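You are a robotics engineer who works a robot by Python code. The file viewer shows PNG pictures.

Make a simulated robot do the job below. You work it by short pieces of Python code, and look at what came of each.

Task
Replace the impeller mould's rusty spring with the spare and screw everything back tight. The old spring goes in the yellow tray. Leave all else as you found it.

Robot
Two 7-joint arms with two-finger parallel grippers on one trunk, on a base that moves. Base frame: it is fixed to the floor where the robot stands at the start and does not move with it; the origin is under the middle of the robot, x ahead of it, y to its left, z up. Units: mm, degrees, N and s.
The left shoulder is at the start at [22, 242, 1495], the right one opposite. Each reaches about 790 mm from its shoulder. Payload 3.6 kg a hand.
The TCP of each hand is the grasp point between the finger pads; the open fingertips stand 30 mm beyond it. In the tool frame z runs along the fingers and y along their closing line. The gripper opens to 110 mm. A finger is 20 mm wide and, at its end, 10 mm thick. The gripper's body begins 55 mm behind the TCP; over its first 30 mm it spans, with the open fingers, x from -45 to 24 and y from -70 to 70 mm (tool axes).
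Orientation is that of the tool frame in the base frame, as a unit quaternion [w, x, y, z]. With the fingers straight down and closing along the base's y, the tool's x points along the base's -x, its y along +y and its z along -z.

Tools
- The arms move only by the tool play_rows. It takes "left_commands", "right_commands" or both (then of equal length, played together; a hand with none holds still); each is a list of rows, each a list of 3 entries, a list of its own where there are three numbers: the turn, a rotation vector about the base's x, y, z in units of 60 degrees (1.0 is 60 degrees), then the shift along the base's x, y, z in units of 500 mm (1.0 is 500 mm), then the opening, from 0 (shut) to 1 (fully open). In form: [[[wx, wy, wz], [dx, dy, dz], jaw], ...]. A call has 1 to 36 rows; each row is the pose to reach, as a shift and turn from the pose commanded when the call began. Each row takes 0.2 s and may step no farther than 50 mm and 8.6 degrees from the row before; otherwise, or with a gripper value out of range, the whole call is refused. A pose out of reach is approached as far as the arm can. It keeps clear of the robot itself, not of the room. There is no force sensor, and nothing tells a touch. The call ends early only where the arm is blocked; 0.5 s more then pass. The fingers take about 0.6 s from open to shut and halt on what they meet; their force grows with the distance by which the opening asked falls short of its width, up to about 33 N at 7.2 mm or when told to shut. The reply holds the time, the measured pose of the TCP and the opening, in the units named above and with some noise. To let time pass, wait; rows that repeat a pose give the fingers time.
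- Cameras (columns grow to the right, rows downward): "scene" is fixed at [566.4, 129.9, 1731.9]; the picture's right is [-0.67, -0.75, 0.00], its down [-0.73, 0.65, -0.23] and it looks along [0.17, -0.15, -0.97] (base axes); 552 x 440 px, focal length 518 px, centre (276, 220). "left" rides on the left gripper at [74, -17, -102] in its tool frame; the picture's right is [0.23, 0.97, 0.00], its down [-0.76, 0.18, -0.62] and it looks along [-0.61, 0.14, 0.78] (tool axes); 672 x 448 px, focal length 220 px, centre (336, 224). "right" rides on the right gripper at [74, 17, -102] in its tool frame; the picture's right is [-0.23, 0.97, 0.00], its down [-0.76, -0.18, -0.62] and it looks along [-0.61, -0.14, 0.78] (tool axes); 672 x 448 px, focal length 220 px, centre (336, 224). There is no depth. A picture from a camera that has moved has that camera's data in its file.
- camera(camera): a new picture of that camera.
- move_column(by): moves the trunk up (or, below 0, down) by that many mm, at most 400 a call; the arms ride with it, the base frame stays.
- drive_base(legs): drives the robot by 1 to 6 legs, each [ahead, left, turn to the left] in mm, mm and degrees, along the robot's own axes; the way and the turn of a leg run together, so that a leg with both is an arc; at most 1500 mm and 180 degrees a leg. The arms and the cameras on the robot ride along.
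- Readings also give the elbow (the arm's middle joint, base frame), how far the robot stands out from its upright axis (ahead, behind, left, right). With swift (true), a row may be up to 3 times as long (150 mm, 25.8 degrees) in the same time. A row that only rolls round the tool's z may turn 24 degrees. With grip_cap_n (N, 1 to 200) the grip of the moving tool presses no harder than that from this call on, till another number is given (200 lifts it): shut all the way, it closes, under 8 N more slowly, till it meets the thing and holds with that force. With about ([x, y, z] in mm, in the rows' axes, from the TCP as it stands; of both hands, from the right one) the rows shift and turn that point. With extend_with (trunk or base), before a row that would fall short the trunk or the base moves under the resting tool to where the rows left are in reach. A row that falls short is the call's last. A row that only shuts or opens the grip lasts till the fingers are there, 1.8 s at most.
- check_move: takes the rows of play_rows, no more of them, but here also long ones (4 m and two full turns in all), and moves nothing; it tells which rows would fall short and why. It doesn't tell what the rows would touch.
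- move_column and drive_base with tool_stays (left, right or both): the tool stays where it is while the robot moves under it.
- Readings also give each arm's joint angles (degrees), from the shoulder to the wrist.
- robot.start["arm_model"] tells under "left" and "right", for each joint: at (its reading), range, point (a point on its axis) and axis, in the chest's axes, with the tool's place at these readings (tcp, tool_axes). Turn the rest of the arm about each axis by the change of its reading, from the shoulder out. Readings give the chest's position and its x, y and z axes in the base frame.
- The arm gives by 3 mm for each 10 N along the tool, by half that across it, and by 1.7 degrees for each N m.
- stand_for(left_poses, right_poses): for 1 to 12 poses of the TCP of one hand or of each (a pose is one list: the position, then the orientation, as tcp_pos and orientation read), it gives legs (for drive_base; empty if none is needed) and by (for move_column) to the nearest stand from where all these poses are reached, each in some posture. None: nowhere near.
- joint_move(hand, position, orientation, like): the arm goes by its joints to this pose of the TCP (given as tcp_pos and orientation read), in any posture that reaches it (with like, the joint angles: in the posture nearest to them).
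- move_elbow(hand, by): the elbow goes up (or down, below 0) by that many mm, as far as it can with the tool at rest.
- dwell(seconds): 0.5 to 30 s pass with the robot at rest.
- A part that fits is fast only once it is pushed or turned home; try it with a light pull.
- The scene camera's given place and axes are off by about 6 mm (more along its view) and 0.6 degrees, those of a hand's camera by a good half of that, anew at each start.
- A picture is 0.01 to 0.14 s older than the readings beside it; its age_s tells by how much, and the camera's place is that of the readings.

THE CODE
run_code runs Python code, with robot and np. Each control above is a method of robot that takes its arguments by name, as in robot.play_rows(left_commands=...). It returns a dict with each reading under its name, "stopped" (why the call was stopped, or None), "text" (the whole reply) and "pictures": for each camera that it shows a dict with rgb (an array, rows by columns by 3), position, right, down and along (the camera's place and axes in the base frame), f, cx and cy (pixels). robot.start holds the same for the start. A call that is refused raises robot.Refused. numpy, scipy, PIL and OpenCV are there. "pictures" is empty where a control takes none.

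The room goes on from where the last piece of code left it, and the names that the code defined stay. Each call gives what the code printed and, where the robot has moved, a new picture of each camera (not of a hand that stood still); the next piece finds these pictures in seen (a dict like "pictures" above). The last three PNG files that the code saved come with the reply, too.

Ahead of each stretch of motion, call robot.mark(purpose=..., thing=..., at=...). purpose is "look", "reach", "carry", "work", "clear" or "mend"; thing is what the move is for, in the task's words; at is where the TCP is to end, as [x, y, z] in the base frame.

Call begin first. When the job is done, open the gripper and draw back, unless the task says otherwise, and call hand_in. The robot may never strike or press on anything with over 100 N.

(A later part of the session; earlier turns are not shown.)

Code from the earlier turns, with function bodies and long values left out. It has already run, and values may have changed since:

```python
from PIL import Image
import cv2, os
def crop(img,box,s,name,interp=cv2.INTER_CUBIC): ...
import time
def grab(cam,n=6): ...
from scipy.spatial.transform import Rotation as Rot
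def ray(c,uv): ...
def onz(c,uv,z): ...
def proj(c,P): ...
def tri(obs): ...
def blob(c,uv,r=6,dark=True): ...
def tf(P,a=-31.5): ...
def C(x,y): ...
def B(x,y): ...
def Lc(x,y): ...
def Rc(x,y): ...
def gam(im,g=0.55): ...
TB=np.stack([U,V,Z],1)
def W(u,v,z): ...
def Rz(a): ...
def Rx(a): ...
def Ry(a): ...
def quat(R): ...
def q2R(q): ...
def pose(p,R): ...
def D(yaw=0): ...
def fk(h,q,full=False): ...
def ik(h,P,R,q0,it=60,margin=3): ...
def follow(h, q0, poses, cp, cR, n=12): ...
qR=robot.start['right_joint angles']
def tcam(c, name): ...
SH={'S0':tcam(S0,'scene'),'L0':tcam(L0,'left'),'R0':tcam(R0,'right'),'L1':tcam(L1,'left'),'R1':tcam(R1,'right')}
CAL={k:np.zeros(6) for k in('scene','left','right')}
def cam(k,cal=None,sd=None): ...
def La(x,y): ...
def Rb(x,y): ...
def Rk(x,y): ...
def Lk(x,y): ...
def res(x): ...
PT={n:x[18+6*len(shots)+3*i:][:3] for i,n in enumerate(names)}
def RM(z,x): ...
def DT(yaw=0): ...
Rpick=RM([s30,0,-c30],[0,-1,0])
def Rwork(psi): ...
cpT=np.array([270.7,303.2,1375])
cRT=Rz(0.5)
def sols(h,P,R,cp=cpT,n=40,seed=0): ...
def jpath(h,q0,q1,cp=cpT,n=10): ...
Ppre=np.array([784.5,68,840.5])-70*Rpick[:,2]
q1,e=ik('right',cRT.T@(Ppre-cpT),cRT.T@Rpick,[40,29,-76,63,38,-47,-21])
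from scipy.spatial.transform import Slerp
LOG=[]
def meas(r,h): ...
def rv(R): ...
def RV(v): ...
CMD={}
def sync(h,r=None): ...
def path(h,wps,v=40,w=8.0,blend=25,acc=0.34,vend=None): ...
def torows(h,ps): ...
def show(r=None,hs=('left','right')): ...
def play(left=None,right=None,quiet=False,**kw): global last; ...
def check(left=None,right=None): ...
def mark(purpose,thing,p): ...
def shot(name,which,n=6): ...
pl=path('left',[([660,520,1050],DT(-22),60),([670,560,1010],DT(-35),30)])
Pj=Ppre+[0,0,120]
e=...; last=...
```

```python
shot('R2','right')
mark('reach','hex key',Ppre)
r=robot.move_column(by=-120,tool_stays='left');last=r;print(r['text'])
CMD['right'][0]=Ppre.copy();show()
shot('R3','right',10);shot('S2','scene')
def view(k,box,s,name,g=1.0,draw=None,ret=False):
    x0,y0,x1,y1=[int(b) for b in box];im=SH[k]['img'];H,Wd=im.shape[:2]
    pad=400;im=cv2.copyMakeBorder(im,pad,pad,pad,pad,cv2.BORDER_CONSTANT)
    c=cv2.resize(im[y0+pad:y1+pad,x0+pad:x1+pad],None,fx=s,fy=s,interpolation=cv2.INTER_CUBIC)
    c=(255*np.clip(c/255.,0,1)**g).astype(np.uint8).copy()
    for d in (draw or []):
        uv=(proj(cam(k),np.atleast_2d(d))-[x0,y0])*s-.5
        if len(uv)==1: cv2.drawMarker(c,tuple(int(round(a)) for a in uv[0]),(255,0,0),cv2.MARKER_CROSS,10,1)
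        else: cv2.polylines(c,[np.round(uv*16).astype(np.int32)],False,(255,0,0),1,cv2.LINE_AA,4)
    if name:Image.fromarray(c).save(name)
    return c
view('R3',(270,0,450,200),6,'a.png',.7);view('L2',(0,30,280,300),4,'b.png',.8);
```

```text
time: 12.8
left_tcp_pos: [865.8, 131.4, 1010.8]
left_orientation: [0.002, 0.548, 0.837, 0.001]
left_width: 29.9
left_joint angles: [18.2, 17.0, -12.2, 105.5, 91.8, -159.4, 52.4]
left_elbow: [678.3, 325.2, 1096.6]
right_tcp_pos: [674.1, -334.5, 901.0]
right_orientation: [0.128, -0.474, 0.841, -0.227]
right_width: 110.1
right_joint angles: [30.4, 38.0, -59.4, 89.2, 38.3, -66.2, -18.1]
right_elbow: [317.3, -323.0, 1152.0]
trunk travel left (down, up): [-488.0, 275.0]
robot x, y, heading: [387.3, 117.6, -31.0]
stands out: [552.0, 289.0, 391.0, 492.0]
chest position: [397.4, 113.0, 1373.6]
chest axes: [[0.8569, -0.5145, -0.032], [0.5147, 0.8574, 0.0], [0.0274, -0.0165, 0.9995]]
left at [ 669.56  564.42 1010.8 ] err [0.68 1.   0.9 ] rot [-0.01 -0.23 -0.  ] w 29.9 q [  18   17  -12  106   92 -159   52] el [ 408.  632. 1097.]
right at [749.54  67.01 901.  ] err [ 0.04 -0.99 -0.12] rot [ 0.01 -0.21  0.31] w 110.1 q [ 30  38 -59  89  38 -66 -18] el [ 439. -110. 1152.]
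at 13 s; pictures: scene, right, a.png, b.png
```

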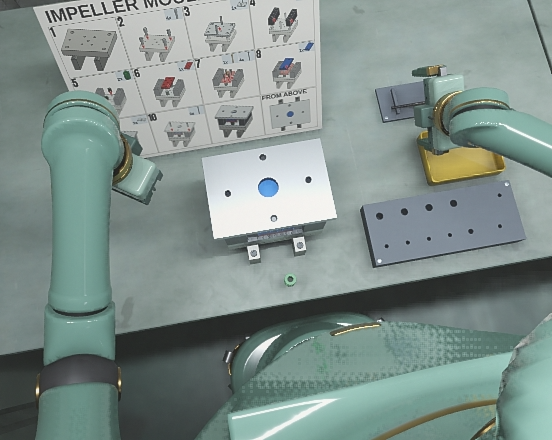

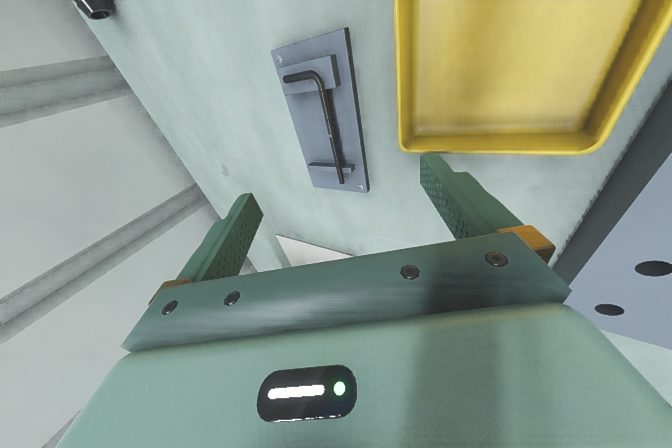

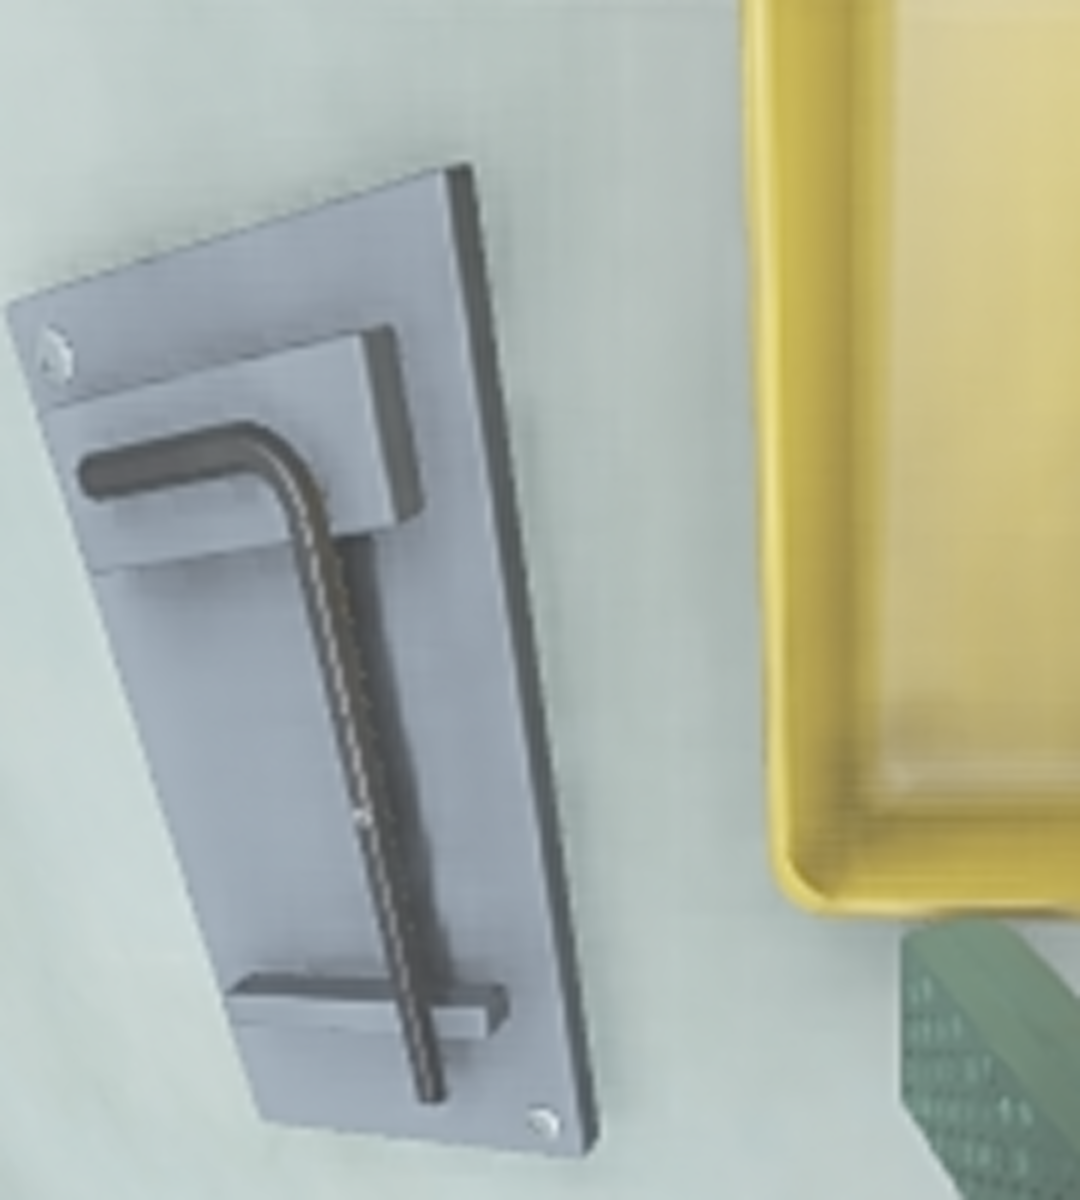

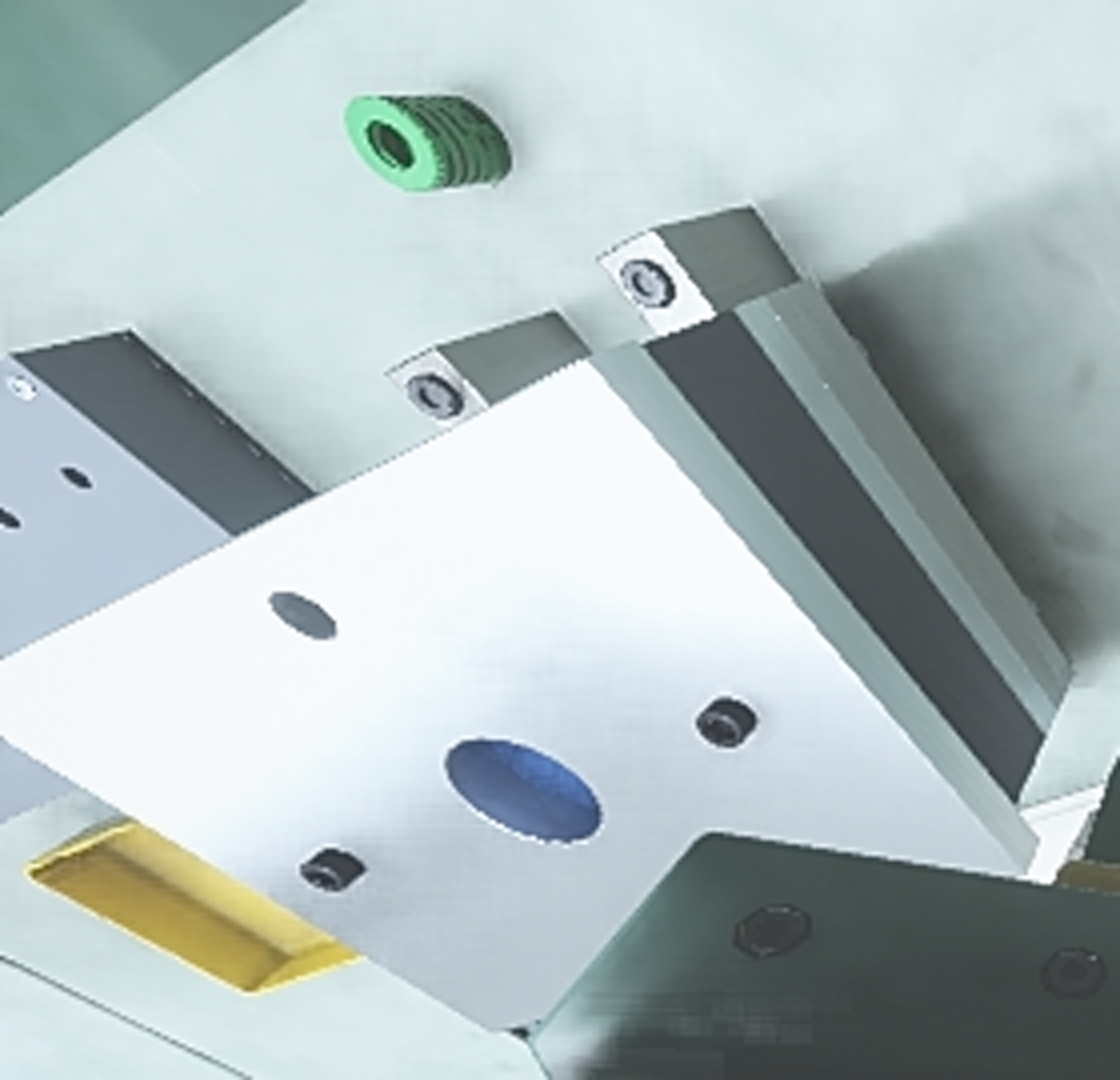

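```python
from scipy.ndimage import map_coordinates, gaussian_filter
PAR={};PRI={}
def par(n,v,s=1e3):
    PAR[n]=float(v);PRI[n]=(float(v),s)
def rz(a):
    a=np.radians(a);c,s=np.cos(a),np.sin(a);return np.array([[c,-s,0],[s,c,0],[0,0,1.]])
def line(a,b,n=24,m=.06):
    a=np.array(a,float);b=np.array(b,float);t=np.linspace(m,1-m,n)[:,None]
    return a+(b-a)*t,np.tile((b-a)/np.linalg.norm(b-a),(n,1))
def circ(c,r,n=24,a0=0,a1=360,R=None):
    a=np.radians(a0+(a1-a0)*(np.arange(n)+.5)/n)
    d=np.stack([np.cos(a),np.sin(a),0*a],1);t=np.stack([-np.sin(a),np.cos(a),0*a],1)
    if R is not None:d=d@R.T;t=t@R.T
    return np.array(c,float)+r*d,t
def cat(*f): return np.concatenate([a for a,b in f]),np.concatenate([b for a,b in f])
def vcyl(c,r,h,cp,n=12):
    # outline of an upright cylinder, c = centre of its top
    c=np.array(c,float);a=np.degrees(np.arctan2(cp[1]-c[1],cp[0]-c[0]))
    return cat(circ(c,r,n,a+90,a+270),circ(c-[0,0,h],r,n,a-90,a+90))
def rod(a,b,r,cp,n=16,m=.05):
    a=np.array(a,float);b=np.array(b,float);d=(b-a)/np.linalg.norm(b-a)
    nn=np.cross(d,(a+b)/2-cp);nn/=np.linalg.norm(nn)
    return cat(line(a+r*nn,b+r*nn,n,m),line(a-r*nn,b-r*nn,n,m))
def loc(P,o,x,y,z=0): return np.array([P[o+'u'],P[o+'v'],P[o+'z']])+rz(P[o+'a'])@[x,y,z]
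FE={}
def rectfe(o,zk=None,pre=None):
    for nm,(s0,s1) in dict(F=((-1,-1),(-1,1)),B=((1,-1),(1,1)),L=((-1,1),(1,1)),R=((-1,-1),(1,-1))).items():
        FE[(pre or o)+nm]=lambda P,cp,s0=s0,s1=s1:line(loc(P,o,s0[0]*P[o+'A'],s0[1]*P[o+'B'],-P[zk] if zk else 0),loc(P,o,s1[0]*P[o+'A'],s1[1]*P[o+'B'],-P[zk] if zk else 0))
for n,v in dict(pu=646.3,pv=365,pz=955.5,pa=-.9,pA=65,pB=95,pr=15,ppost=50,ppr=5.2,pth=12,sRu=646,sRv=302,sLu=647.2,sLv=428,sr=4.25,sh=5,
   ru=564,rv=66,rz=834.5,ra=-.95,rA=53,rB=133,rth=32,hu=811.5,hv=51.5,hz=807,ha=-1,hA=34,hB=65,hth=4,
   ku=797,kv=7,kz=818,ka=-1,kL=92,kS=32,kr=2.1,gu=515.6,gv=352.4,gz=826,gr=10,gi=5).items():par(n,v)
for i in range(11): par('h%du'%i,PT['h%d'%i][0]);par('h%dv'%i,PT['h%d'%i][1])
par('hr_s',3.3);par('hr_m',4.4);par('hr_l',6.1);par('hr_x',3.3)
rectfe('p');rectfe('r');rectfe('h');rectfe('r','rth','rb');rectfe('h','hth','hb');rectfe('p','pth','pb')
FE['pC']=lambda P,cp:circ(loc(P,'p',0,0),P['pr'],40)
FE['pPF']=lambda P,cp:circ(loc(P,'p',-P['ppost'],0),P['ppr'])
FE['pPB']=lambda P,cp:circ(loc(P,'p',P['ppost'],0),P['ppr'])
for s_ in 'LR': FE['s'+s_]=lambda P,cp,s=s_:vcyl([P['s'+s+'u'],P['s'+s+'v'],P['pz']+P['sh']],P['sr'],P['sh'],cp)
for i in range(11): FE['h%d'%i]=lambda P,cp,i=i:circ([P['h%du'%i],P['h%dv'%i],P['rz']],P['hr_'+'ssssmxllllx'[i]],16)
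FE['kl']=lambda P,cp:rod(loc(P,'k',0,10),loc(P,'k',0,P['kL']),P['kr'],cp)
FE['ks']=lambda P,cp:rod(loc(P,'k',9,0),loc(P,'k',P['kS'],0),P['kr'],cp,8,.1)
FE['g']=lambda P,cp:cat(circ([P['gu'],P['gv'],P['gz']],P['gr']),circ([P['gu'],P['gv'],P['gz']],P['gi'],16))
for c_ in CAL:
    for i in range(6):
        par('%s%d'%(c_,i),0,([4,4,7,.5,.5,.5] if c_=='scene' else [2.5,2.5,3.5,.3,.3,.3])[i]);PAR['%s%d'%(c_,i)]=CAL[c_][i]
def addshot(k,sp=.45,sa=.05):
    if k+'.0' not in PAR:
        for i in range(6):par('%s.%d'%(k,i),0,sp if i<3 else sa)
def cam(k,P=None):
    P=P or PAR;s=SH[k];c=np.array([P['%s%d'%(s['name'],i)] for i in range(6)])
    d=np.array([P.get('%s.%d'%(k,i),0.) for i in range(6)])
    R=RV(d[3:])@s['R']@RV(c[3:])
    return dict(position=s['p']+s['R']@c[:3]+d[:3],right=R[:,0],down=R[:,1],along=R[:,2],f=s['f'],cx=s['cx'],cy=s['cy'],f32=s['img'])
USE={};EDG={};MASK={}
def find(k,f,rng=2.,thr=5):
    c=cam(k);X,T=FE[f](PAR,c['position']);uv=proj(c,X);t=proj(c,X+.1*T)-uv;t/=np.linalg.norm(t,axis=1)[:,None];n=np.stack([-t[:,1],t[:,0]],1)
    s=SH[k]
    if 'sm' not in s:s['sm']=gaussian_filter(s['img'],(.6,.6,0))
    H,Wd=s['img'].shape[:2]
    ok=((X-c['position'])@c['along']>5)&(uv[:,0]>3)&(uv[:,0]<Wd-3)&(uv[:,1]>3)&(uv[:,1]<H-3)
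    for poly in MASK.get(k,[]): ok&=np.array([cv2.pointPolygonTest(np.array(poly,np.float32),(float(a),float(b)),False)<0 for a,b in uv])
    d=np.arange(-rng-.5,rng+.51,.125)
    pr=0
    for o in(-.7,0,.7):
        Q=uv[:,None]+d[None,:,None]*n[:,None]+o*t[:,None]-.5
        pr=pr+np.stack([map_coordinates(s['sm'][...,ch],[Q[...,1],Q[...,0]],order=1,mode='nearest') for ch in range(3)],-1)/3
    g=np.linalg.norm(pr[:,8:]-pr[:,:-8],axis=2)/1.73;dd=d[4:-4]
    i=(g*np.exp(-.5*(dd/(1.2*rng))**2)).argmax(1);e=np.zeros(len(X))
    for j in range(len(X)):
        a=i[j]
        while a>0 and g[j,a-1]>g[j,a]:a-=1
        while a<len(dd)-1 and g[j,a+1]>g[j,a]:a+=1
        if a in(0,len(dd)-1) or g[j,a]<thr: ok[j]=False;continue
        lo,hi=max(a-6,0),min(a+7,len(dd));w=np.clip(g[j,lo:hi]-.7*g[j,a],0,None);e[j]=(w*dd[lo:hi]).sum()/w.sum()
    EDG[k,f]=(ok,uv+e[:,None]*n,n,c['position'].copy())
def resid(P,keys,pts):
    cs={};r=[]
    for k,f in keys:
        if k not in cs:cs[k]=cam(k,P)
        ok,uv,n,cp=EDG[k,f];X,_=FE[f](P,cp)
        r.append(((proj(cs[k],X)-uv)*n).sum(1)[ok])
    for k,fn,uv,sg in pts:
        if k not in cs:cs[k]=cam(k,P)
        r.append((proj(cs[k],fn(P))-uv)*.4/sg)
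    return r
class Spy(dict):
    def __getitem__(s,k): s.u.add(k);return dict.__getitem__(s,k)
    def get(s,k,d=None):
        if k in s:s.u.add(k)
        return dict.get(s,k,d)
PTS=[];COV={}
def fit(shots=None,free=None,rngs=(3,2,1.5),feats=None,pts=None,verbose=True,sg=.4):
    shots=shots or list(USE);keys=[(k,f) for k in shots for f in USE.get(k,[]) if feats is None or f in feats]
    pts=[p for p in PTS if p[0] in shots] if pts is None else pts
    blocks=[([kf],[]) for kf in keys]+[([],[p]) for p in pts]
    for rng in rngs:
        for k,f in keys:find(k,f,rng)
        deps=[]
        for b in blocks:
            S=Spy(PAR);S.u=set();resid(S,*b);deps.append(S.u)
        al=sorted(set().union(*deps));fr=[n for n in al if free is None or (free(n) if callable(free) else n in free)];ix={n:i for i,n in enumerate(fr)}
        for it in range(3):
            if it==0:
                Js=[]
                for b,dp in zip(blocks,deps):
                    r0=resid(PAR,*b)[0];nm=[n for n in dp if n in ix];J=np.zeros((len(r0),len(nm)))
                    for j,n in enumerate(nm):
                        v=PAR[n];PAR[n]=v+1e-3;J[:,j]=(resid(PAR,*b)[0]-r0)/1e-3;PAR[n]=v
                    Js.append((np.array([ix[n] for n in nm],int),J))
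            Hh=np.diag([1/PRI[n][1]**2 for n in fr]);gv=np.array([(PAR[n]-PRI[n][0])/PRI[n][1]**2 for n in fr]);rs=resid(PAR,keys,pts)
            for (ii,J),r0 in zip(Js,rs):
                w=1/(1+(r0/(.35*rng))**2)/sg**2*min(1,10/max(len(r0),1))
                Hh[np.ix_(ii,ii)]+=J.T@(J*w[:,None]);gv[ii]+=J.T@(w*r0)
            dx=-np.linalg.solve(Hh,gv)
            for n,d in zip(fr,dx):PAR[n]+=d
    Cv=np.linalg.inv(Hh);COV.update({n:np.sqrt(Cv[i,i]) for n,i in ix.items()})
    if verbose:
        rs=resid(PAR,keys,pts)
        for k in shots: print(k,' '.join('%s:%d/%.2f'%(f,len(r),np.median(np.abs(r)) if len(r) else 0) for (kk,f),r in zip(keys,rs) if kk==k),np.array([PAR.get('%s.%d'%(k,i),0) for i in range(6)]))
def pp(*ns): print(' '.join('%s=%.2f(%.2f)'%(n,PAR[n],COV.get(n,0)) for n in ns))
def ppre(*pre): pp(*[n for n in PAR if n.startswith(pre) and '.' not in n])
def over(k,box,s,name,feats=None,g=.8):
    c=view(k,box,s,None,g);cc=cam(k)
    for f in feats or USE[k]:
        for a in (proj(cc,FE[f](PAR,cc['position'])[0])-np.array(box[:2],int))*s-.5:
            if np.abs(a).max()<1e4:cv2.circle(c,(int(a[0]*16),int(a[1]*16)),24,(255,0,0),-1,cv2.LINE_AA,4)
    if name:Image.fromarray(c).save(name)
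    return c
H_=lambda *i:['h%d'%a for a in i]
USE.update(S0=['pF','pB','pL','pR','pC','pPF','pPB','sL','sR','rB','rR','rF','rL','hB','hR','kl','ks','g']+H_(*range(11)),
 L0=['rF','rbF','rB','rL','hB','hF','hL']+H_(0,1,2,3,4,6,7,8,9),R0=['rF','rbF','rL','rR']+H_(*range(10)),
 L1=['pB','pL','pR','pC','pPF','sL','sR','hB','hF','hL','hbF','hbL'],R1=['pR','pB','pC','pPB','sR','rB','rR','rL','hF','hbF','hB','hR','ks']+H_(2,3,4,5,6,7,8,9,10),
 L2=['pF','pL','pbL','pR','pC','pPF','sL','sR','g','rL','rbL','h0'],
 R2=['hF','hbF','hB','hL','hR','kl','ks','rB']+H_(6,7,8,0),R3=['hF','hbF','hB','hL','hR','kl','ks','rB']+H_(6,7))
for k in USE:
    if k!='S0':addshot(k)
MASK['L1']=[[(170,230),(235,158),(260,158),(260,240)]];MASK['R0']=[[(180,280),(238,188),(256,188),(270,215),(240,280)]];MASK['R1']=[[(415,150),(440,150),(480,175),(540,240),(440,245)]]
Image.fromarray(np.vstack([over('R2',(300,0,672,250),3,None),over('R3',(260,0,632,250),3,None)])).save('a.png')
over('L2',(0,30,280,300),4,'b.png');over('S0',(190,70,552,300),4,'c.png');
```

```text
at 13 s; pictures: a.png, b.png, c.png
```

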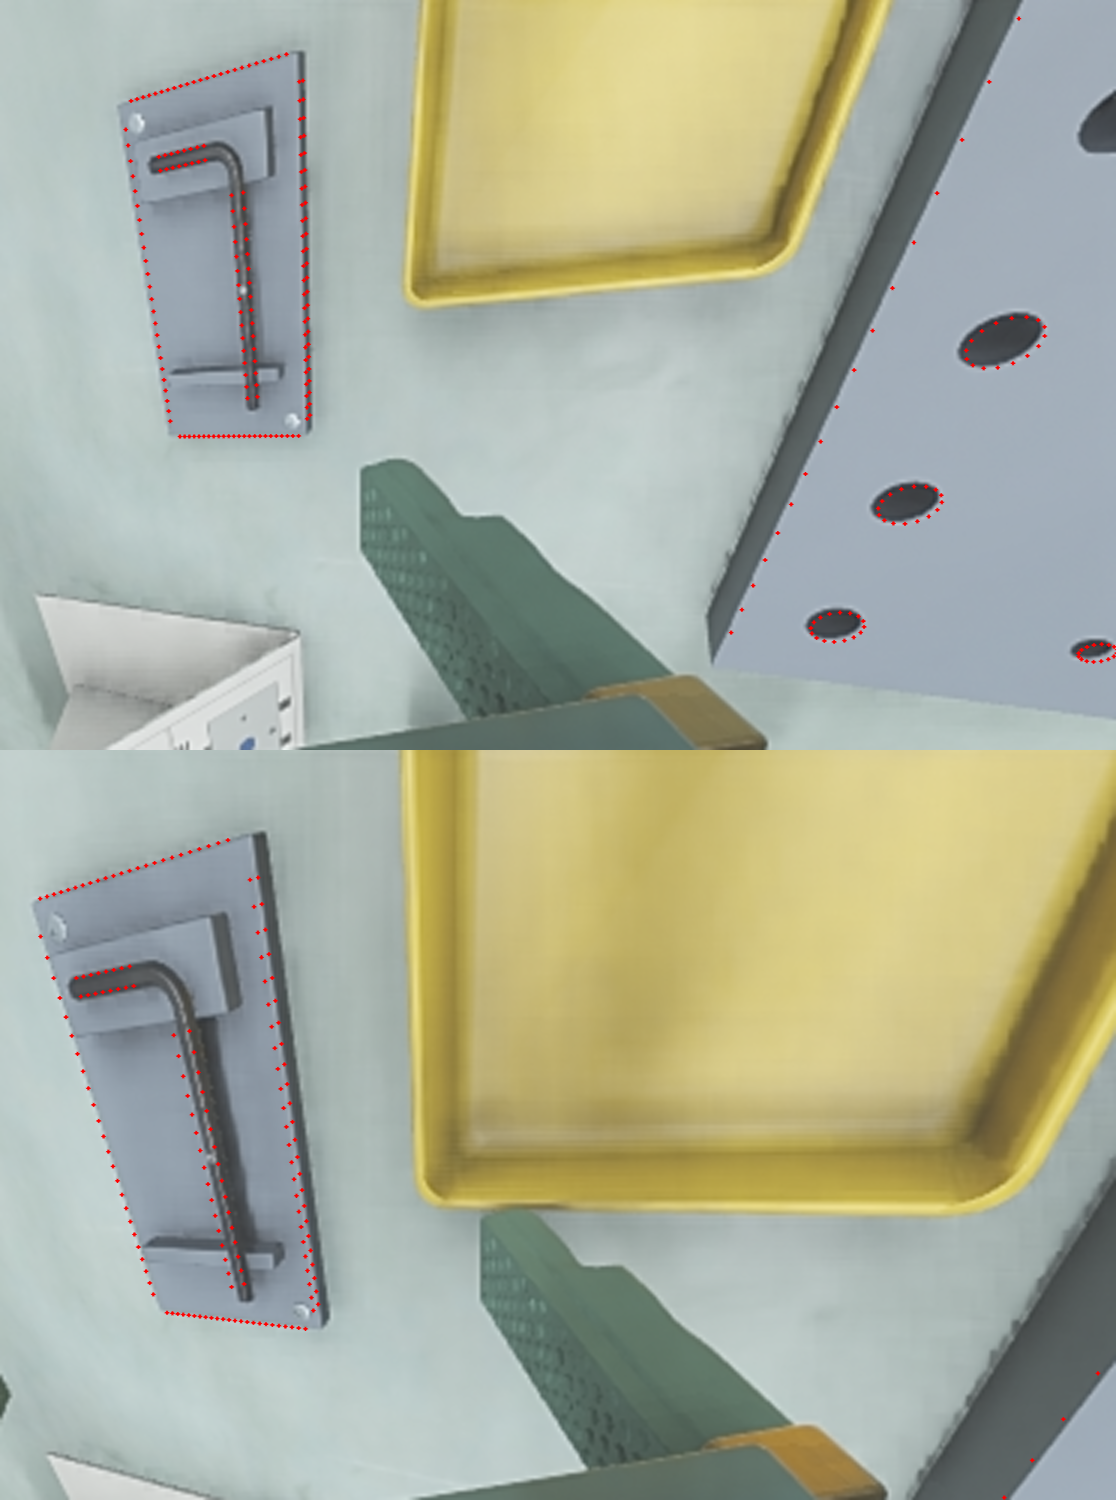

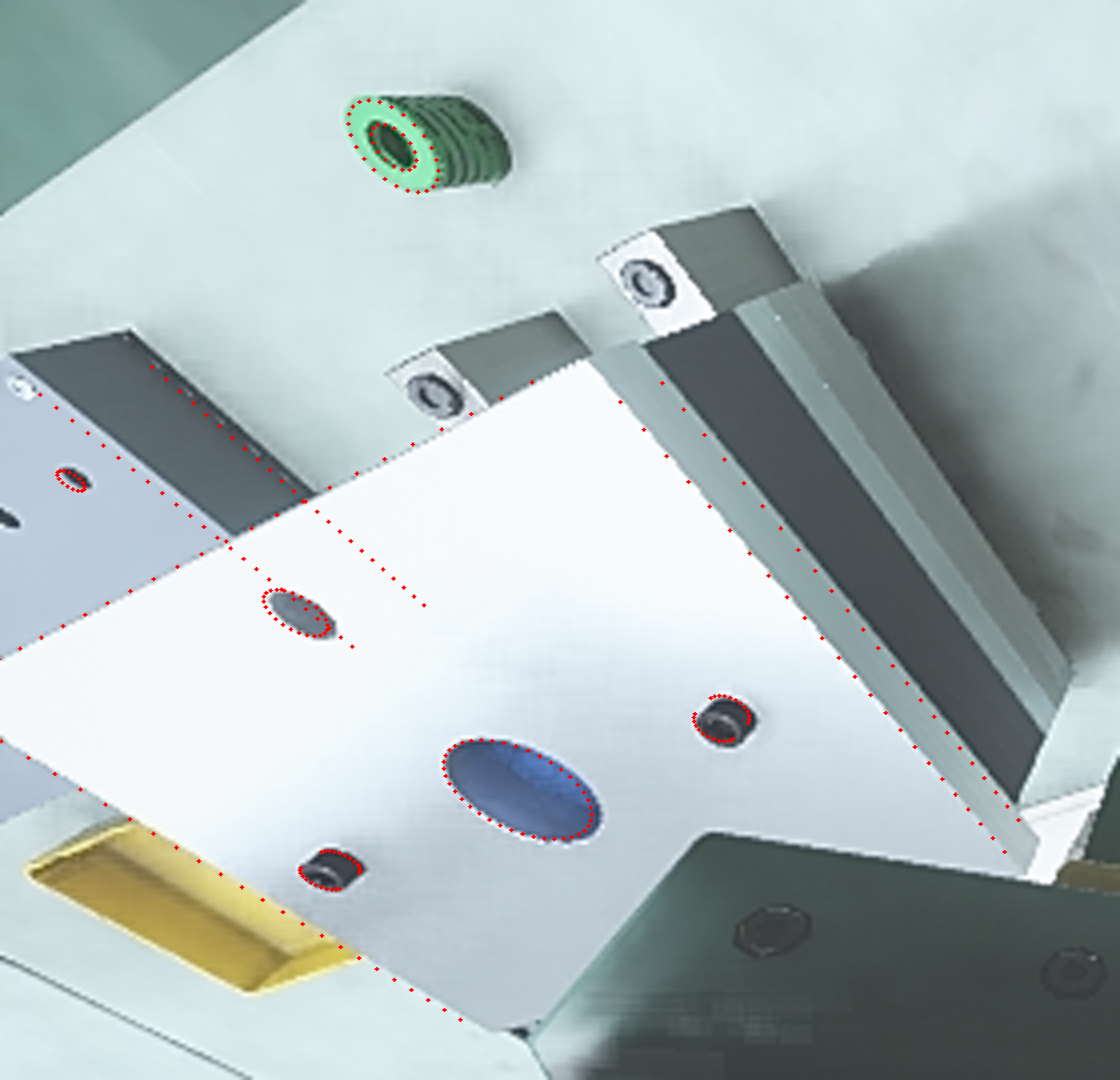

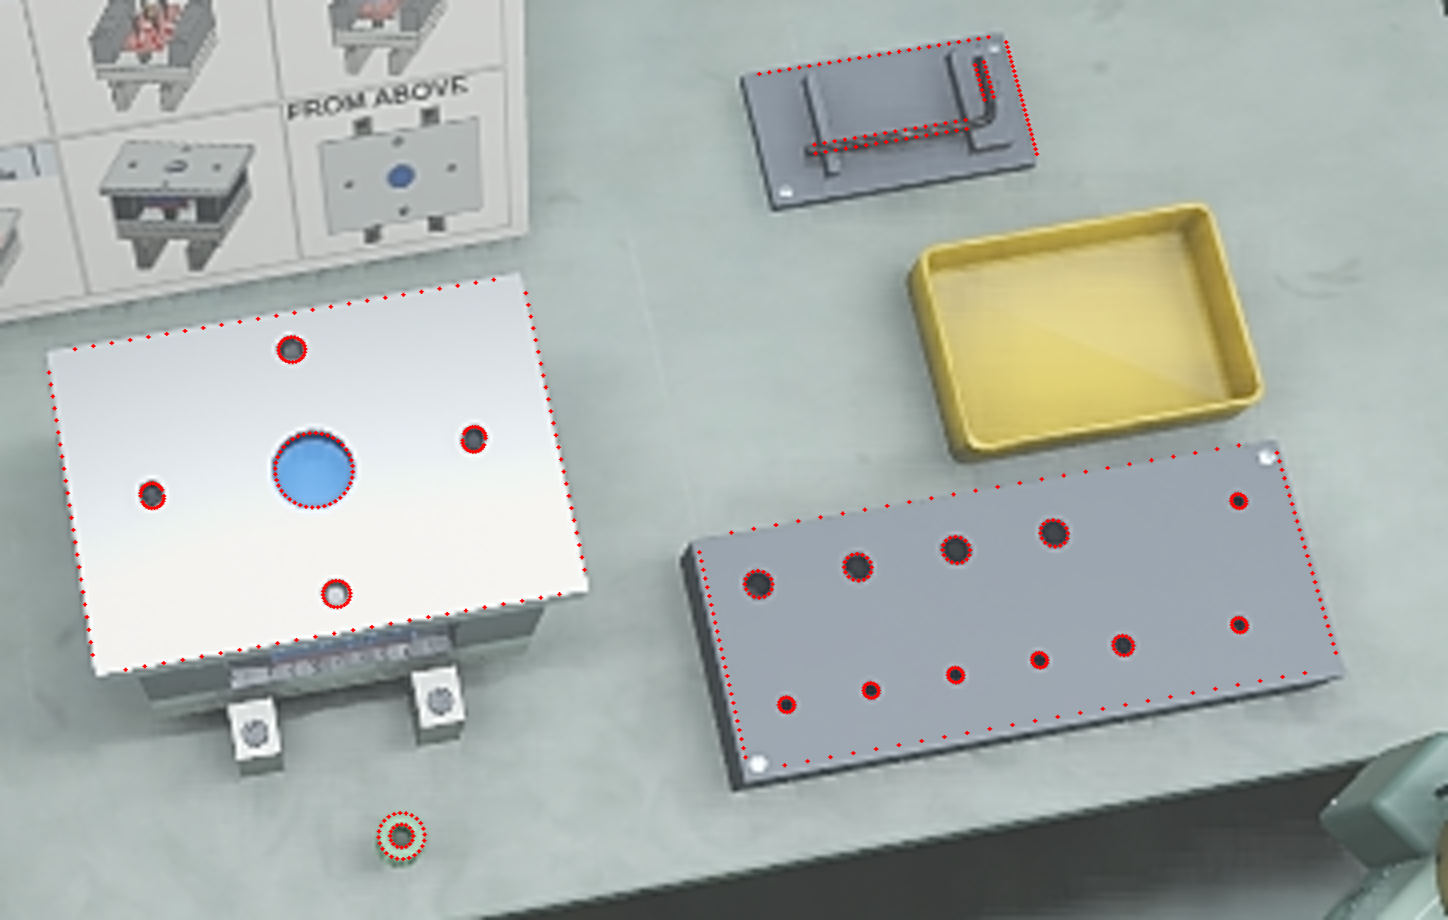

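```python
def R3c(x,y): return np.array([270+x/6,y/6])
def hc(sx,sy,b=0): return lambda P:loc(P,'h',sx*P['hA'],sy*P['hB'],-b*P['hth'])
PTS+=[('R3',hc(-1,-1),R3c(443,170),.5),('R3',hc(-1,-1,1),R3c(470,163),.5),('R3',hc(1,-1),R3c(7,304),.5),('R3',hc(1,1),R3c(263,1117),.5),('R3',hc(-1,1),R3c(583,1157),.5),
 ('R3',lambda P:loc(P,'k',0,P['kL']),R3c(432,1100),.5),('R3',lambda P:loc(P,'k',P['kS'],0),R3c(86,477),.5),
 ('S0',lambda P:loc(P,'k',0,P['kL']),np.array(C(207,240)),.7),('S0',lambda P:loc(P,'k',P['kS'],0),np.array(C(423,122)),.7)]
PAR.update(rA=55.5,rB=135,ru=563.8,hu=810.8,pth=10)
USE['L2'].remove('rL');USE['L2'].remove('rbL')
t=time.time()
fit(feats=['pF','pB','pL','pR','pC','pPF','pPB','sL','sR','g','ks']+H_(*range(11)),rngs=(4,3),verbose=False)
fit(rngs=(3,2,1.5,1.2));print(time.time()-t)
ppre('scene');ppre('left');ppre('right');ppre('p','sL','sR','sr','sh');ppre('r','h');ppre('k','g')
MNT={'left':np.array([74,-17,-102.]),'right':np.array([74,17,-102.])}
for k in('L2','R2','R3'):
    p,R=SH[k]['tcp'];print(k,R.T@(SH[k]['p']-p),(R.T@SH[k]['R']).T.round(4).tolist())
def fing(k):
    p,R=SH[k]['tcp'];w=SH[k]['w']/2
    return [p+(R@np.array([[-10,s*w,-20],[-10,s*w,30],[10,s*w,30],[10,s*w,-20]]).T).T for s in(-1,1)]
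Image.fromarray(np.vstack([view('R3',(190,140,490,260),5,None,.6,fing('R3')),view('L2',(190,150,490,270),5,None,.5,fing('L2'))])).save('a.png')
over('R3',(260,10,400,200),6,'b.png');
```

```text
S0 pF:24/0.18 pB:24/0.12 pL:24/0.14 pR:24/0.07 pC:40/0.10 pPF:24/0.11 pPB:24/0.15 sL:24/0.11 sR:24/0.21 rB:21/0.14 rR:24/0.09 rF:24/0.06 rL:24/0.10 hB:24/0.12 hR:24/0.07 kl:28/0.22 ks:16/0.15 g:40/0.18 h0:16/0.14 h1:16/0.10 h2:16/0.05 h3:16/0.03 h4:16/0.06 h5:16/0.04 h6:16/0.10 h7:16/0.11 h8:16/0.10 h9:16/0.08 h10:16/0.12 [0 0 0 0 0 0]
L0 rF:19/0.03 rbF:22/0.05 rB:19/0.08 rL:23/0.17 hB:19/0.07 hF:17/0.18 hL:23/0.09 h0:16/0.11 h1:16/0.12 h2:16/0.06 h3:16/0.09 h4:16/0.07 h6:16/0.14 h7:16/0.23 h8:16/0.17 h9:16/0.12 [-0.24 -0.14 -0.2   0.01  0.    0.01]
R0 rF:24/0.05 rbF:24/0.09 rL:8/0.04 rR:22/0.17 h0:16/0.15 h1:16/0.17 h2:16/0.22 h3:16/0.17 h4:16/0.17 h5:16/0.18 h6:16/0.31 h7:16/0.27 h8:16/0.28 h9:16/0.23 [-0.11 -0.05 -0.17 -0.    0.02  0.  ]
L1 pB:17/0.12 pL:23/0.19 pR:22/0.09 pC:40/0.17 pPF:24/0.21 sL:24/0.10 sR:24/0.06 hB:24/0.13 hF:24/0.09 hL:24/0.04 hbF:24/0.10 hbL:24/0.05 [ 0.14 -0.15 -0.12  0.02  0.04 -0.05]
R1 pR:21/0.12 pB:21/0.14 pC:40/0.13 pPB:24/0.12 sR:24/0.08 rB:11/0.15 rR:24/0.06 rL:10/0.28 hF:24/0.11 hbF:24/0.09 hB:24/0.09 hR:24/0.15 ks:16/0.19 h2:16/0.21 h3:16/0.17 h4:16/0.15 h5:16/0.10 h6:16/0.11 h7:16/0.09 h8:16/0.07 h9:16/0.06 h10:16/0.05 [-0.03  0.11  0.13 -0.02 -0.02 -0.  ]
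L2 pF:21/0.25 pL:24/0.10 pbL:24/0.03 pR:22/0.16 pC:40/0.15 pPF:24/0.13 sL:24/0.09 sR:24/0.11 g:40/0.18 h0:16/0.09 [ 0.12  0.09  0.35 -0.05 -0.01  0.04]
R2 hF:24/0.13 hbF:24/0.17 hB:24/0.09 hL:24/0.12 hR:24/0.13 kl:31/0.17 ks:16/0.07 rB:17/0.11 h6:16/0.05 h7:16/0.08 h8:16/0.19 h0:14/0.23 [-0.74 -0.01 -0.22 -0.01  0.03  0.03]
R3 hF:24/0.09 hbF:24/0.10 hB:24/0.05 hL:24/0.23 hR:24/0.06 kl:22/0.13 ks:16/0.11 rB:10/0.09 h6:16/0.15 h7:12/0.15 [ 0.85  0.21  0.27  0.01 -0.01 -0.03]
5.7757532596588135
scene0=4.31(1.51) scene1=0.31(1.35) scene2=10.12(1.87) scene3=-0.06(0.08) scene4=0.46(0.09) scene5=0.84(0.08)
left0=0.42(0.87) left1=-1.40(0.91) left2=-4.78(1.46) left3=-0.09(0.06) left4=0.02(0.08) left5=0.08(0.08)
right0=0.21(0.70) right1=-0.09(0.86) right2=4.45(1.24) right3=-0.14(0.06) right4=0.23(0.07) right5=0.30(0.07)
pu=647.79(0.54) pv=364.84(0.62) pz=954.10(1.47) pa=-1.03(0.10) pA=65.71(0.14) pB=94.75(0.18) pr=15.89(0.07) ppost=50.01(0.13) ppr=5.37(0.06) pth=13.72(0.23) sRu=646.72(0.50) sRv=302.01(0.58) sLu=649.02(0.60) sLv=427.68(0.69) sr=4.50(0.07) sh=5.89(0.18)
ru=562.35(0.53) rv=66.58(0.55) rz=832.12(1.55) ra=-1.06(0.09) rA=55.04(0.12) rB=134.96(0.24) rth=32.80(0.33) hu=812.11(0.61) hv=51.97(0.54) hz=805.51(1.56) ha=-1.00(0.12) hA=34.79(0.10) hB=64.89(0.16) hth=6.94(0.20) h0u=539.48(0.53) h0v=177.11(0.57) h1u=538.87(0.55) h1v=139.00(0.58) h2u=538.04(0.54) h2v=101.03(0.56) h3u=537.37(0.56) h3v=63.05(0.57) h4u=536.65(0.58) h4v=25.08(0.58) h5u=535.65(0.62) h5v=-27.91(0.62) h6u=594.40(0.49) h6v=176.04(0.54) h7u=593.65(0.50) h7v=131.10(0.52) h8u=592.79(0.52) h8v=86.07(0.53) h9u=591.93(0.55) h9v=41.12(0.55) h10u=590.31(0.62) h10v=-43.87(0.63) hr_s=3.24(0.05) hr_m=4.25(0.09) hr_l=6.30(0.04) hr_x=3.13(0.08) right0=0.21(0.70) right1=-0.09(0.86) right2=4.45(1.24) right3=-0.14(0.06)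 right4=0.23(0.07) right5=0.30(0.07)
ku=795.71(0.67) kv=7.95(0.57) kz=817.80(1.59) ka=-1.20(0.24) kL=92.15(0.60) kS=33.86(0.57) kr=2.71(0.05) gu=516.33(0.64) gv=352.94(0.76) gz=826.23(1.62) gr=9.97(0.17) gi=5.08(0.18)
L2 [  72.57  -16.87 -100.95] [[0.2261, 0.9741, -0.0002], [-0.7615, 0.1766, -0.6236], [-0.6074, 0.1411, 0.7817]]
R2 [  73.14   16.84 -102.22] [[-0.2268, 0.974, 0.0005], [-0.7615, -0.177, -0.6235], [-0.6072, -0.1417, 0.7818]]
R3 [  73.09   18.07 -102.65] [[-0.2259, 0.9742, 0.001], [-0.7634, -0.1764, -0.6214], [-0.6052, -0.1411, 0.7835]]
at 13 s; pictures: a.png, b.png
```

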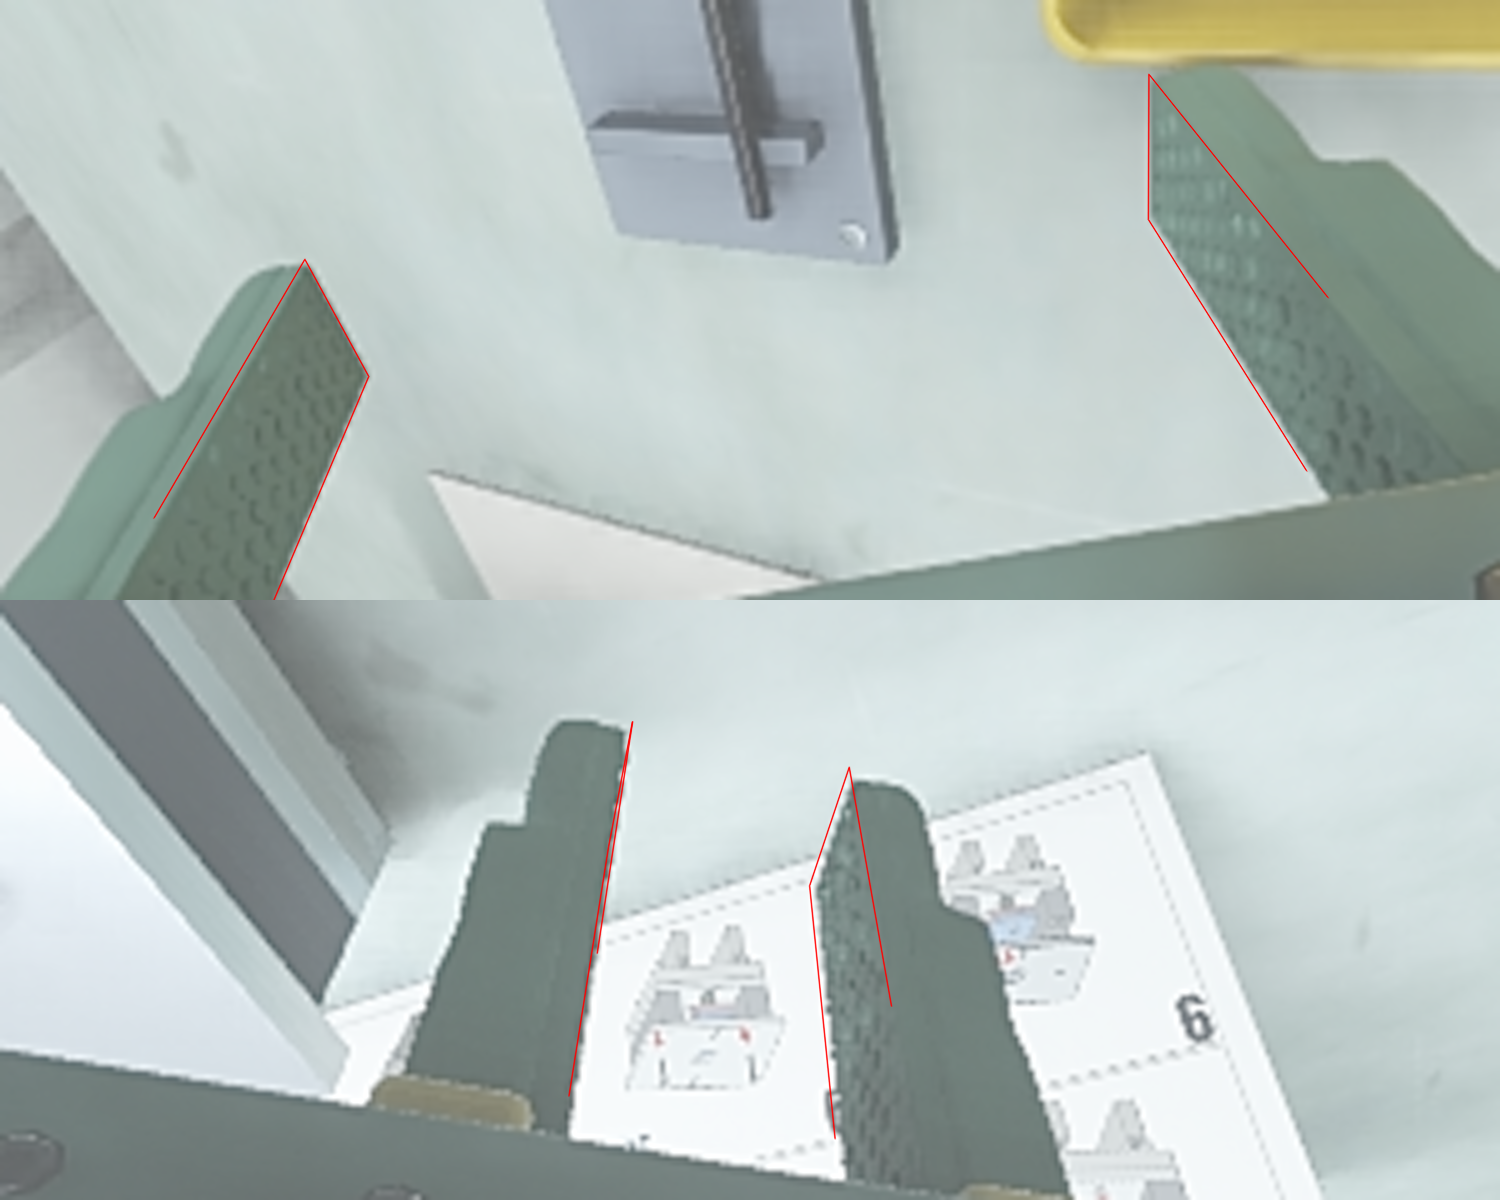

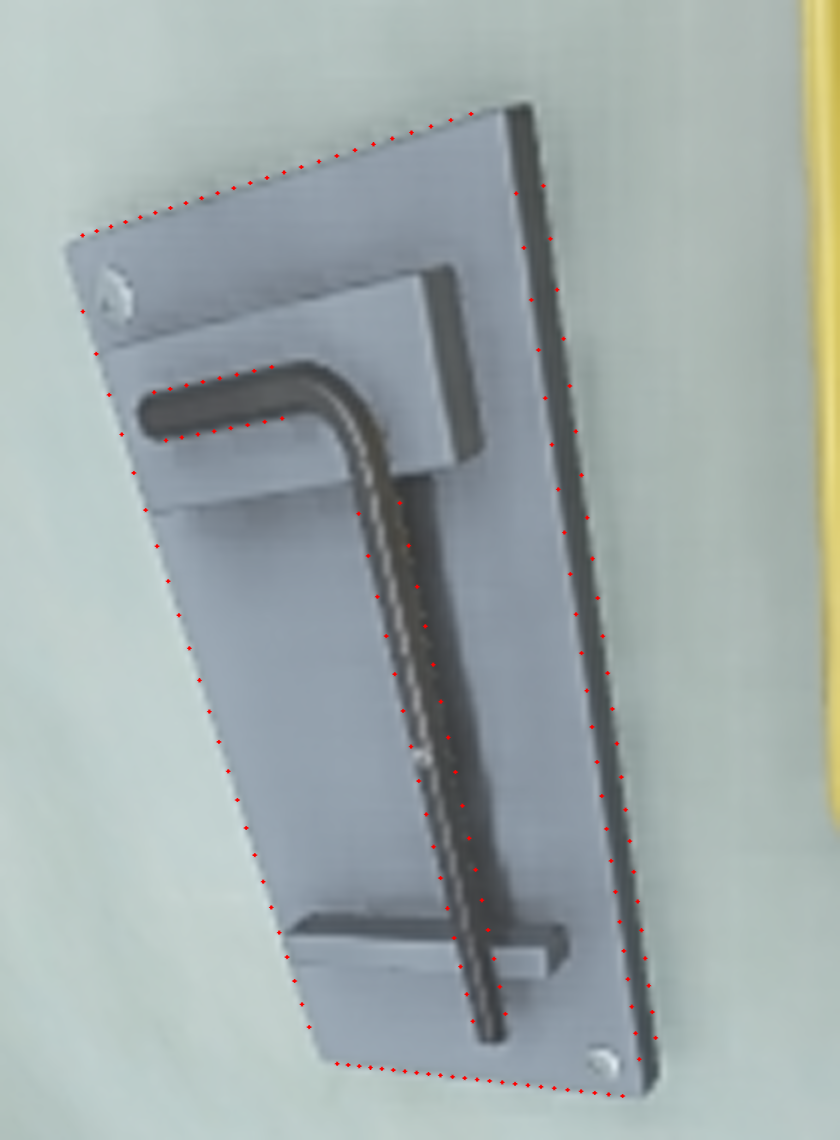

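```python
def nomR(s): 
    M=np.array([[-s*.227,.9739,0],[-.762,-s*.1777,-.6227],[-.6065,-s*.1412,.7825]]).T;u,_,vt=np.linalg.svd(M);return u@vt
MR={'right':nomR(1),'left':nomR(-1)};MNT={'left':np.array([73.05,-17.05,-102.]),'right':np.array([73.05,17.05,-102.])}
def blend(k):
    s=SH[k]
    if s.get('bl'):return
    p,R=s['tcp'];h=s['name'];s['raw']=(s['p'].copy(),s['R'].copy())
    R2=R@MR[h];s['R']=RV(.4*rv(R2@s['R'].T))@s['R']
    s['p']=.5*(s['p']+p+s['R']@MR[h].T@MNT[h]);s['bl']=1
def shot(name,which,n=6):
    SH[name]=tcam(grab(which,n),which)
    if which!='scene':
        SH[name]['tcp']=meas(last,which);SH[name]['cmd']=list(CMD[which]);SH[name]['w']=last[which+'_width'];blend(name);addshot(name,.3,.05)
    return SH[name]
def toolpose(k,P=None):
    P=P or PAR;s=SH[k];h=s['name'];d=np.array([P.get('%s.%d'%(k,i),0.) for i in range(6)])
    R=RV(d[3:])@s['R']@MR[h].T
    return s['p']+d[:3]-R@MNT[h],R
SH['L0']['tcp']=meas(robot.start,'left');SH['R0']['tcp']=meas(robot.start,'right')
for k,h,p_,q_ in(('L1','left',[790.8,42.6,1056.8],[0,.267,.964,0]),('R1','right',[634,-210,1056.8],[.001,.267,.964,-.001])):SH[k]['tcp']=(TB.T@p_,TB.T@q2R(q_))
for k in('L0','R0','L1','R1','L2','R2','R3'):
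    blend(k)
    for i in range(3):PRI['%s.%d'%(k,i)]=(0,.3)
def toolshot(name,k):
    h=SH[k]['name'];SH[name]=dict(name=h,p=MNT[h],R=MR[h],f=220.1,cx=336.,cy=224.,img=SH[k]['img'])
par('fw',10,.3);par('fz',30,.25);par('fo',0,.25)
for w in(110,30):
    for s_,nm in((1,'p'),(-1,'m')):
        FE['f%d%sfar'%(w,nm)]=lambda P,cp,y=w/2,s=s_:line([-P['fw'],s*(y+P['fo']),-5],[-P['fw'],s*(y+P['fo']),P['fz']])
        FE['f%d%stip'%(w,nm)]=lambda P,cp,y=w/2,s=s_:line([-P['fw'],s*(y+P['fo']),P['fz']],[P['fw'],s*(y+P['fo']),P['fz']],12,.12)
        FE['f%d%send'%(w,nm)]=lambda P,cp,y=w/2,s=s_:line([P['fw'],s*(y+1),P['fz']],[P['fw'],s*(y+5),P['fz']],6,.05)
toolshot('tR','R3');toolshot('tR2','R2');toolshot('tL','L1');toolshot('tL2','L2')
f110=['f110'+a+b for a in 'pm' for b in('far','tip','end')]
USE.update(tR2=f110,tL=f110,tL2=['f30pfar','f30ptip','f30pend','f30mend'])
fit(rngs=(3,2,1.5,1.2),verbose=False);fit(rngs=(1.2,))
ppre('scene');ppre('left');ppre('right');ppre('f');ppre('p','sL','sR','sr','sh');pp('hu','hv','hz','hth','rz','rth');ppre('k','g')
Image.fromarray(np.vstack([over('tR2',(190,140,490,260),5,None),over('tL',(190,145,490,265),5,None,g=.5)])).save('a.png')
```

```text
S0 pF:24/0.19 pB:24/0.11 pL:24/0.15 pR:24/0.07 pC:40/0.10 pPF:24/0.09 pPB:24/0.16 sL:24/0.13 sR:24/0.21 rB:21/0.12 rR:23/0.06 rF:24/0.06 rL:24/0.13 hB:24/0.11 hR:24/0.07 kl:28/0.21 ks:16/0.15 g:40/0.20 h0:16/0.15 h1:16/0.09 h2:16/0.06 h3:16/0.03 h4:16/0.06 h5:16/0.03 h6:16/0.10 h7:16/0.11 h8:16/0.08 h9:16/0.09 h10:16/0.12 [0 0 0 0 0 0]
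L0 rF:19/0.04 rbF:22/0.05 rB:19/0.11 rL:23/0.13 hB:19/0.07 hF:17/0.19 hL:22/0.15 h0:16/0.13 h1:16/0.11 h2:16/0.06 h3:16/0.07 h4:16/0.04 h6:16/0.14 h7:16/0.23 h8:16/0.17 h9:16/0.11 [-0.14 -0.11  0.01 -0.01  0.01  0.  ]
R0 rF:24/0.04 rbF:24/0.07 rL:8/0.04 rR:22/0.17 h0:16/0.16 h1:16/0.18 h2:16/0.22 h3:16/0.17 h4:16/0.17 h5:16/0.18 h6:16/0.32 h7:16/0.27 h8:16/0.30 h9:16/0.23 [-0.14 -0.03 -0.12 -0.    0.04 -0.  ]
L1 pB:17/0.11 pL:23/0.20 pR:22/0.07 pC:40/0.17 pPF:24/0.20 sL:24/0.09 sR:24/0.06 hB:24/0.13 hF:24/0.09 hL:24/0.05 hbF:24/0.11 hbL:24/0.06 [ 0.1   0.16  0.08  0.02  0.01 -0.03]
R1 pR:21/0.07 pB:21/0.12 pC:40/0.12 pPB:24/0.12 sR:24/0.10 rB:11/0.15 rR:24/0.06 rL:10/0.27 hF:24/0.10 hbF:24/0.10 hB:24/0.07 hR:24/0.16 ks:16/0.20 h2:16/0.22 h3:16/0.16 h4:16/0.15 h5:16/0.10 h6:16/0.11 h7:16/0.06 h8:16/0.07 h9:16/0.09 h10:16/0.05 [-0.03 -0.01 -0.   -0.01 -0.01 -0.01]
L2 pF:21/0.25 pL:24/0.07 pbL:24/0.03 pR:22/0.15 pC:40/0.17 pPF:24/0.12 sL:24/0.05 sR:24/0.12 g:39/0.19 h0:16/0.10 [ 0.05 -0.23  0.24 -0.05 -0.02  0.02]
R2 hF:24/0.13 hbF:24/0.16 hB:24/0.09 hL:24/0.13 hR:24/0.14 kl:31/0.17 ks:16/0.06 rB:17/0.13 h6:16/0.05 h7:16/0.09 h8:16/0.18 h0:14/0.24 [-0.37  0.12 -0.1   0.01  0.04  0.04]
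R3 hF:24/0.09 hbF:24/0.10 hB:24/0.04 hL:24/0.26 hR:24/0.06 kl:22/0.13 ks:16/0.11 rB:10/0.10 h6:16/0.15 h7:12/0.15 [ 0.55  0.13 -0.1   0.   -0.01 -0.04]
tR2 f110pfar:24/0.04 f110ptip:12/0.07 f110pend:6/0.15 f110mfar:24/0.07 f110mtip:12/0.07 f110mend:6/0.31 [0 0 0 0 0 0]
tL f110pfar:24/0.07 f110ptip:12/0.06 f110pend:6/0.08 f110mfar:24/0.13 f110mtip:12/0.15 f110mend:6/0.12 [0 0 0 0 0 0]
tL2 f30pfar:24/0.18 f30ptip:12/0.14 f30pend:6/0.18 f30mend:6/0.12 [0 0 0 0 0 0]
scene0=4.13(1.10) scene1=1.88(1.01) scene2=8.59(0.90) scene3=0.01(0.07) scene4=0.49(0.07) scene5=0.82(0.04)
left0=0.61(0.15) left1=-1.85(0.23) left2=-5.23(0.37) left3=-0.12(0.06) left4=-0.01(0.05) left5=0.02(0.04)
right0=0.13(0.15) right1=0.33(0.22) right2=2.65(0.34) right3=-0.12(0.05) right4=0.21(0.05) right5=0.27(0.04)
fw=9.62(0.06) fz=30.03(0.24) fo=0.64(0.10)
pu=647.08(0.22) pv=364.67(0.18) pz=954.69(0.37) pa=-1.01(0.06) pA=65.78(0.09) pB=94.87(0.09) pr=15.91(0.07) ppost=50.07(0.10) ppr=5.37(0.06) pth=13.79(0.23) sRu=646.03(0.23) sRv=301.77(0.20) sLu=648.26(0.25) sLv=427.61(0.22) sr=4.50(0.06) sh=5.90(0.18)
hu=811.87(0.35) hv=51.28(0.25) hz=806.19(0.49) hth=6.97(0.20) rz=832.89(0.40) rth=32.72(0.32)
ku=795.44(0.45) kv=7.17(0.27) kz=818.48(0.60) ka=-1.20(0.23) kL=92.38(0.57) kS=33.96(0.57) kr=2.72(0.05) gu=515.53(0.34) gv=352.66(0.41) gz=826.94(0.65) gr=9.96(0.17) gi=5.09(0.18)
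at 13 s; pictures: a.png
```

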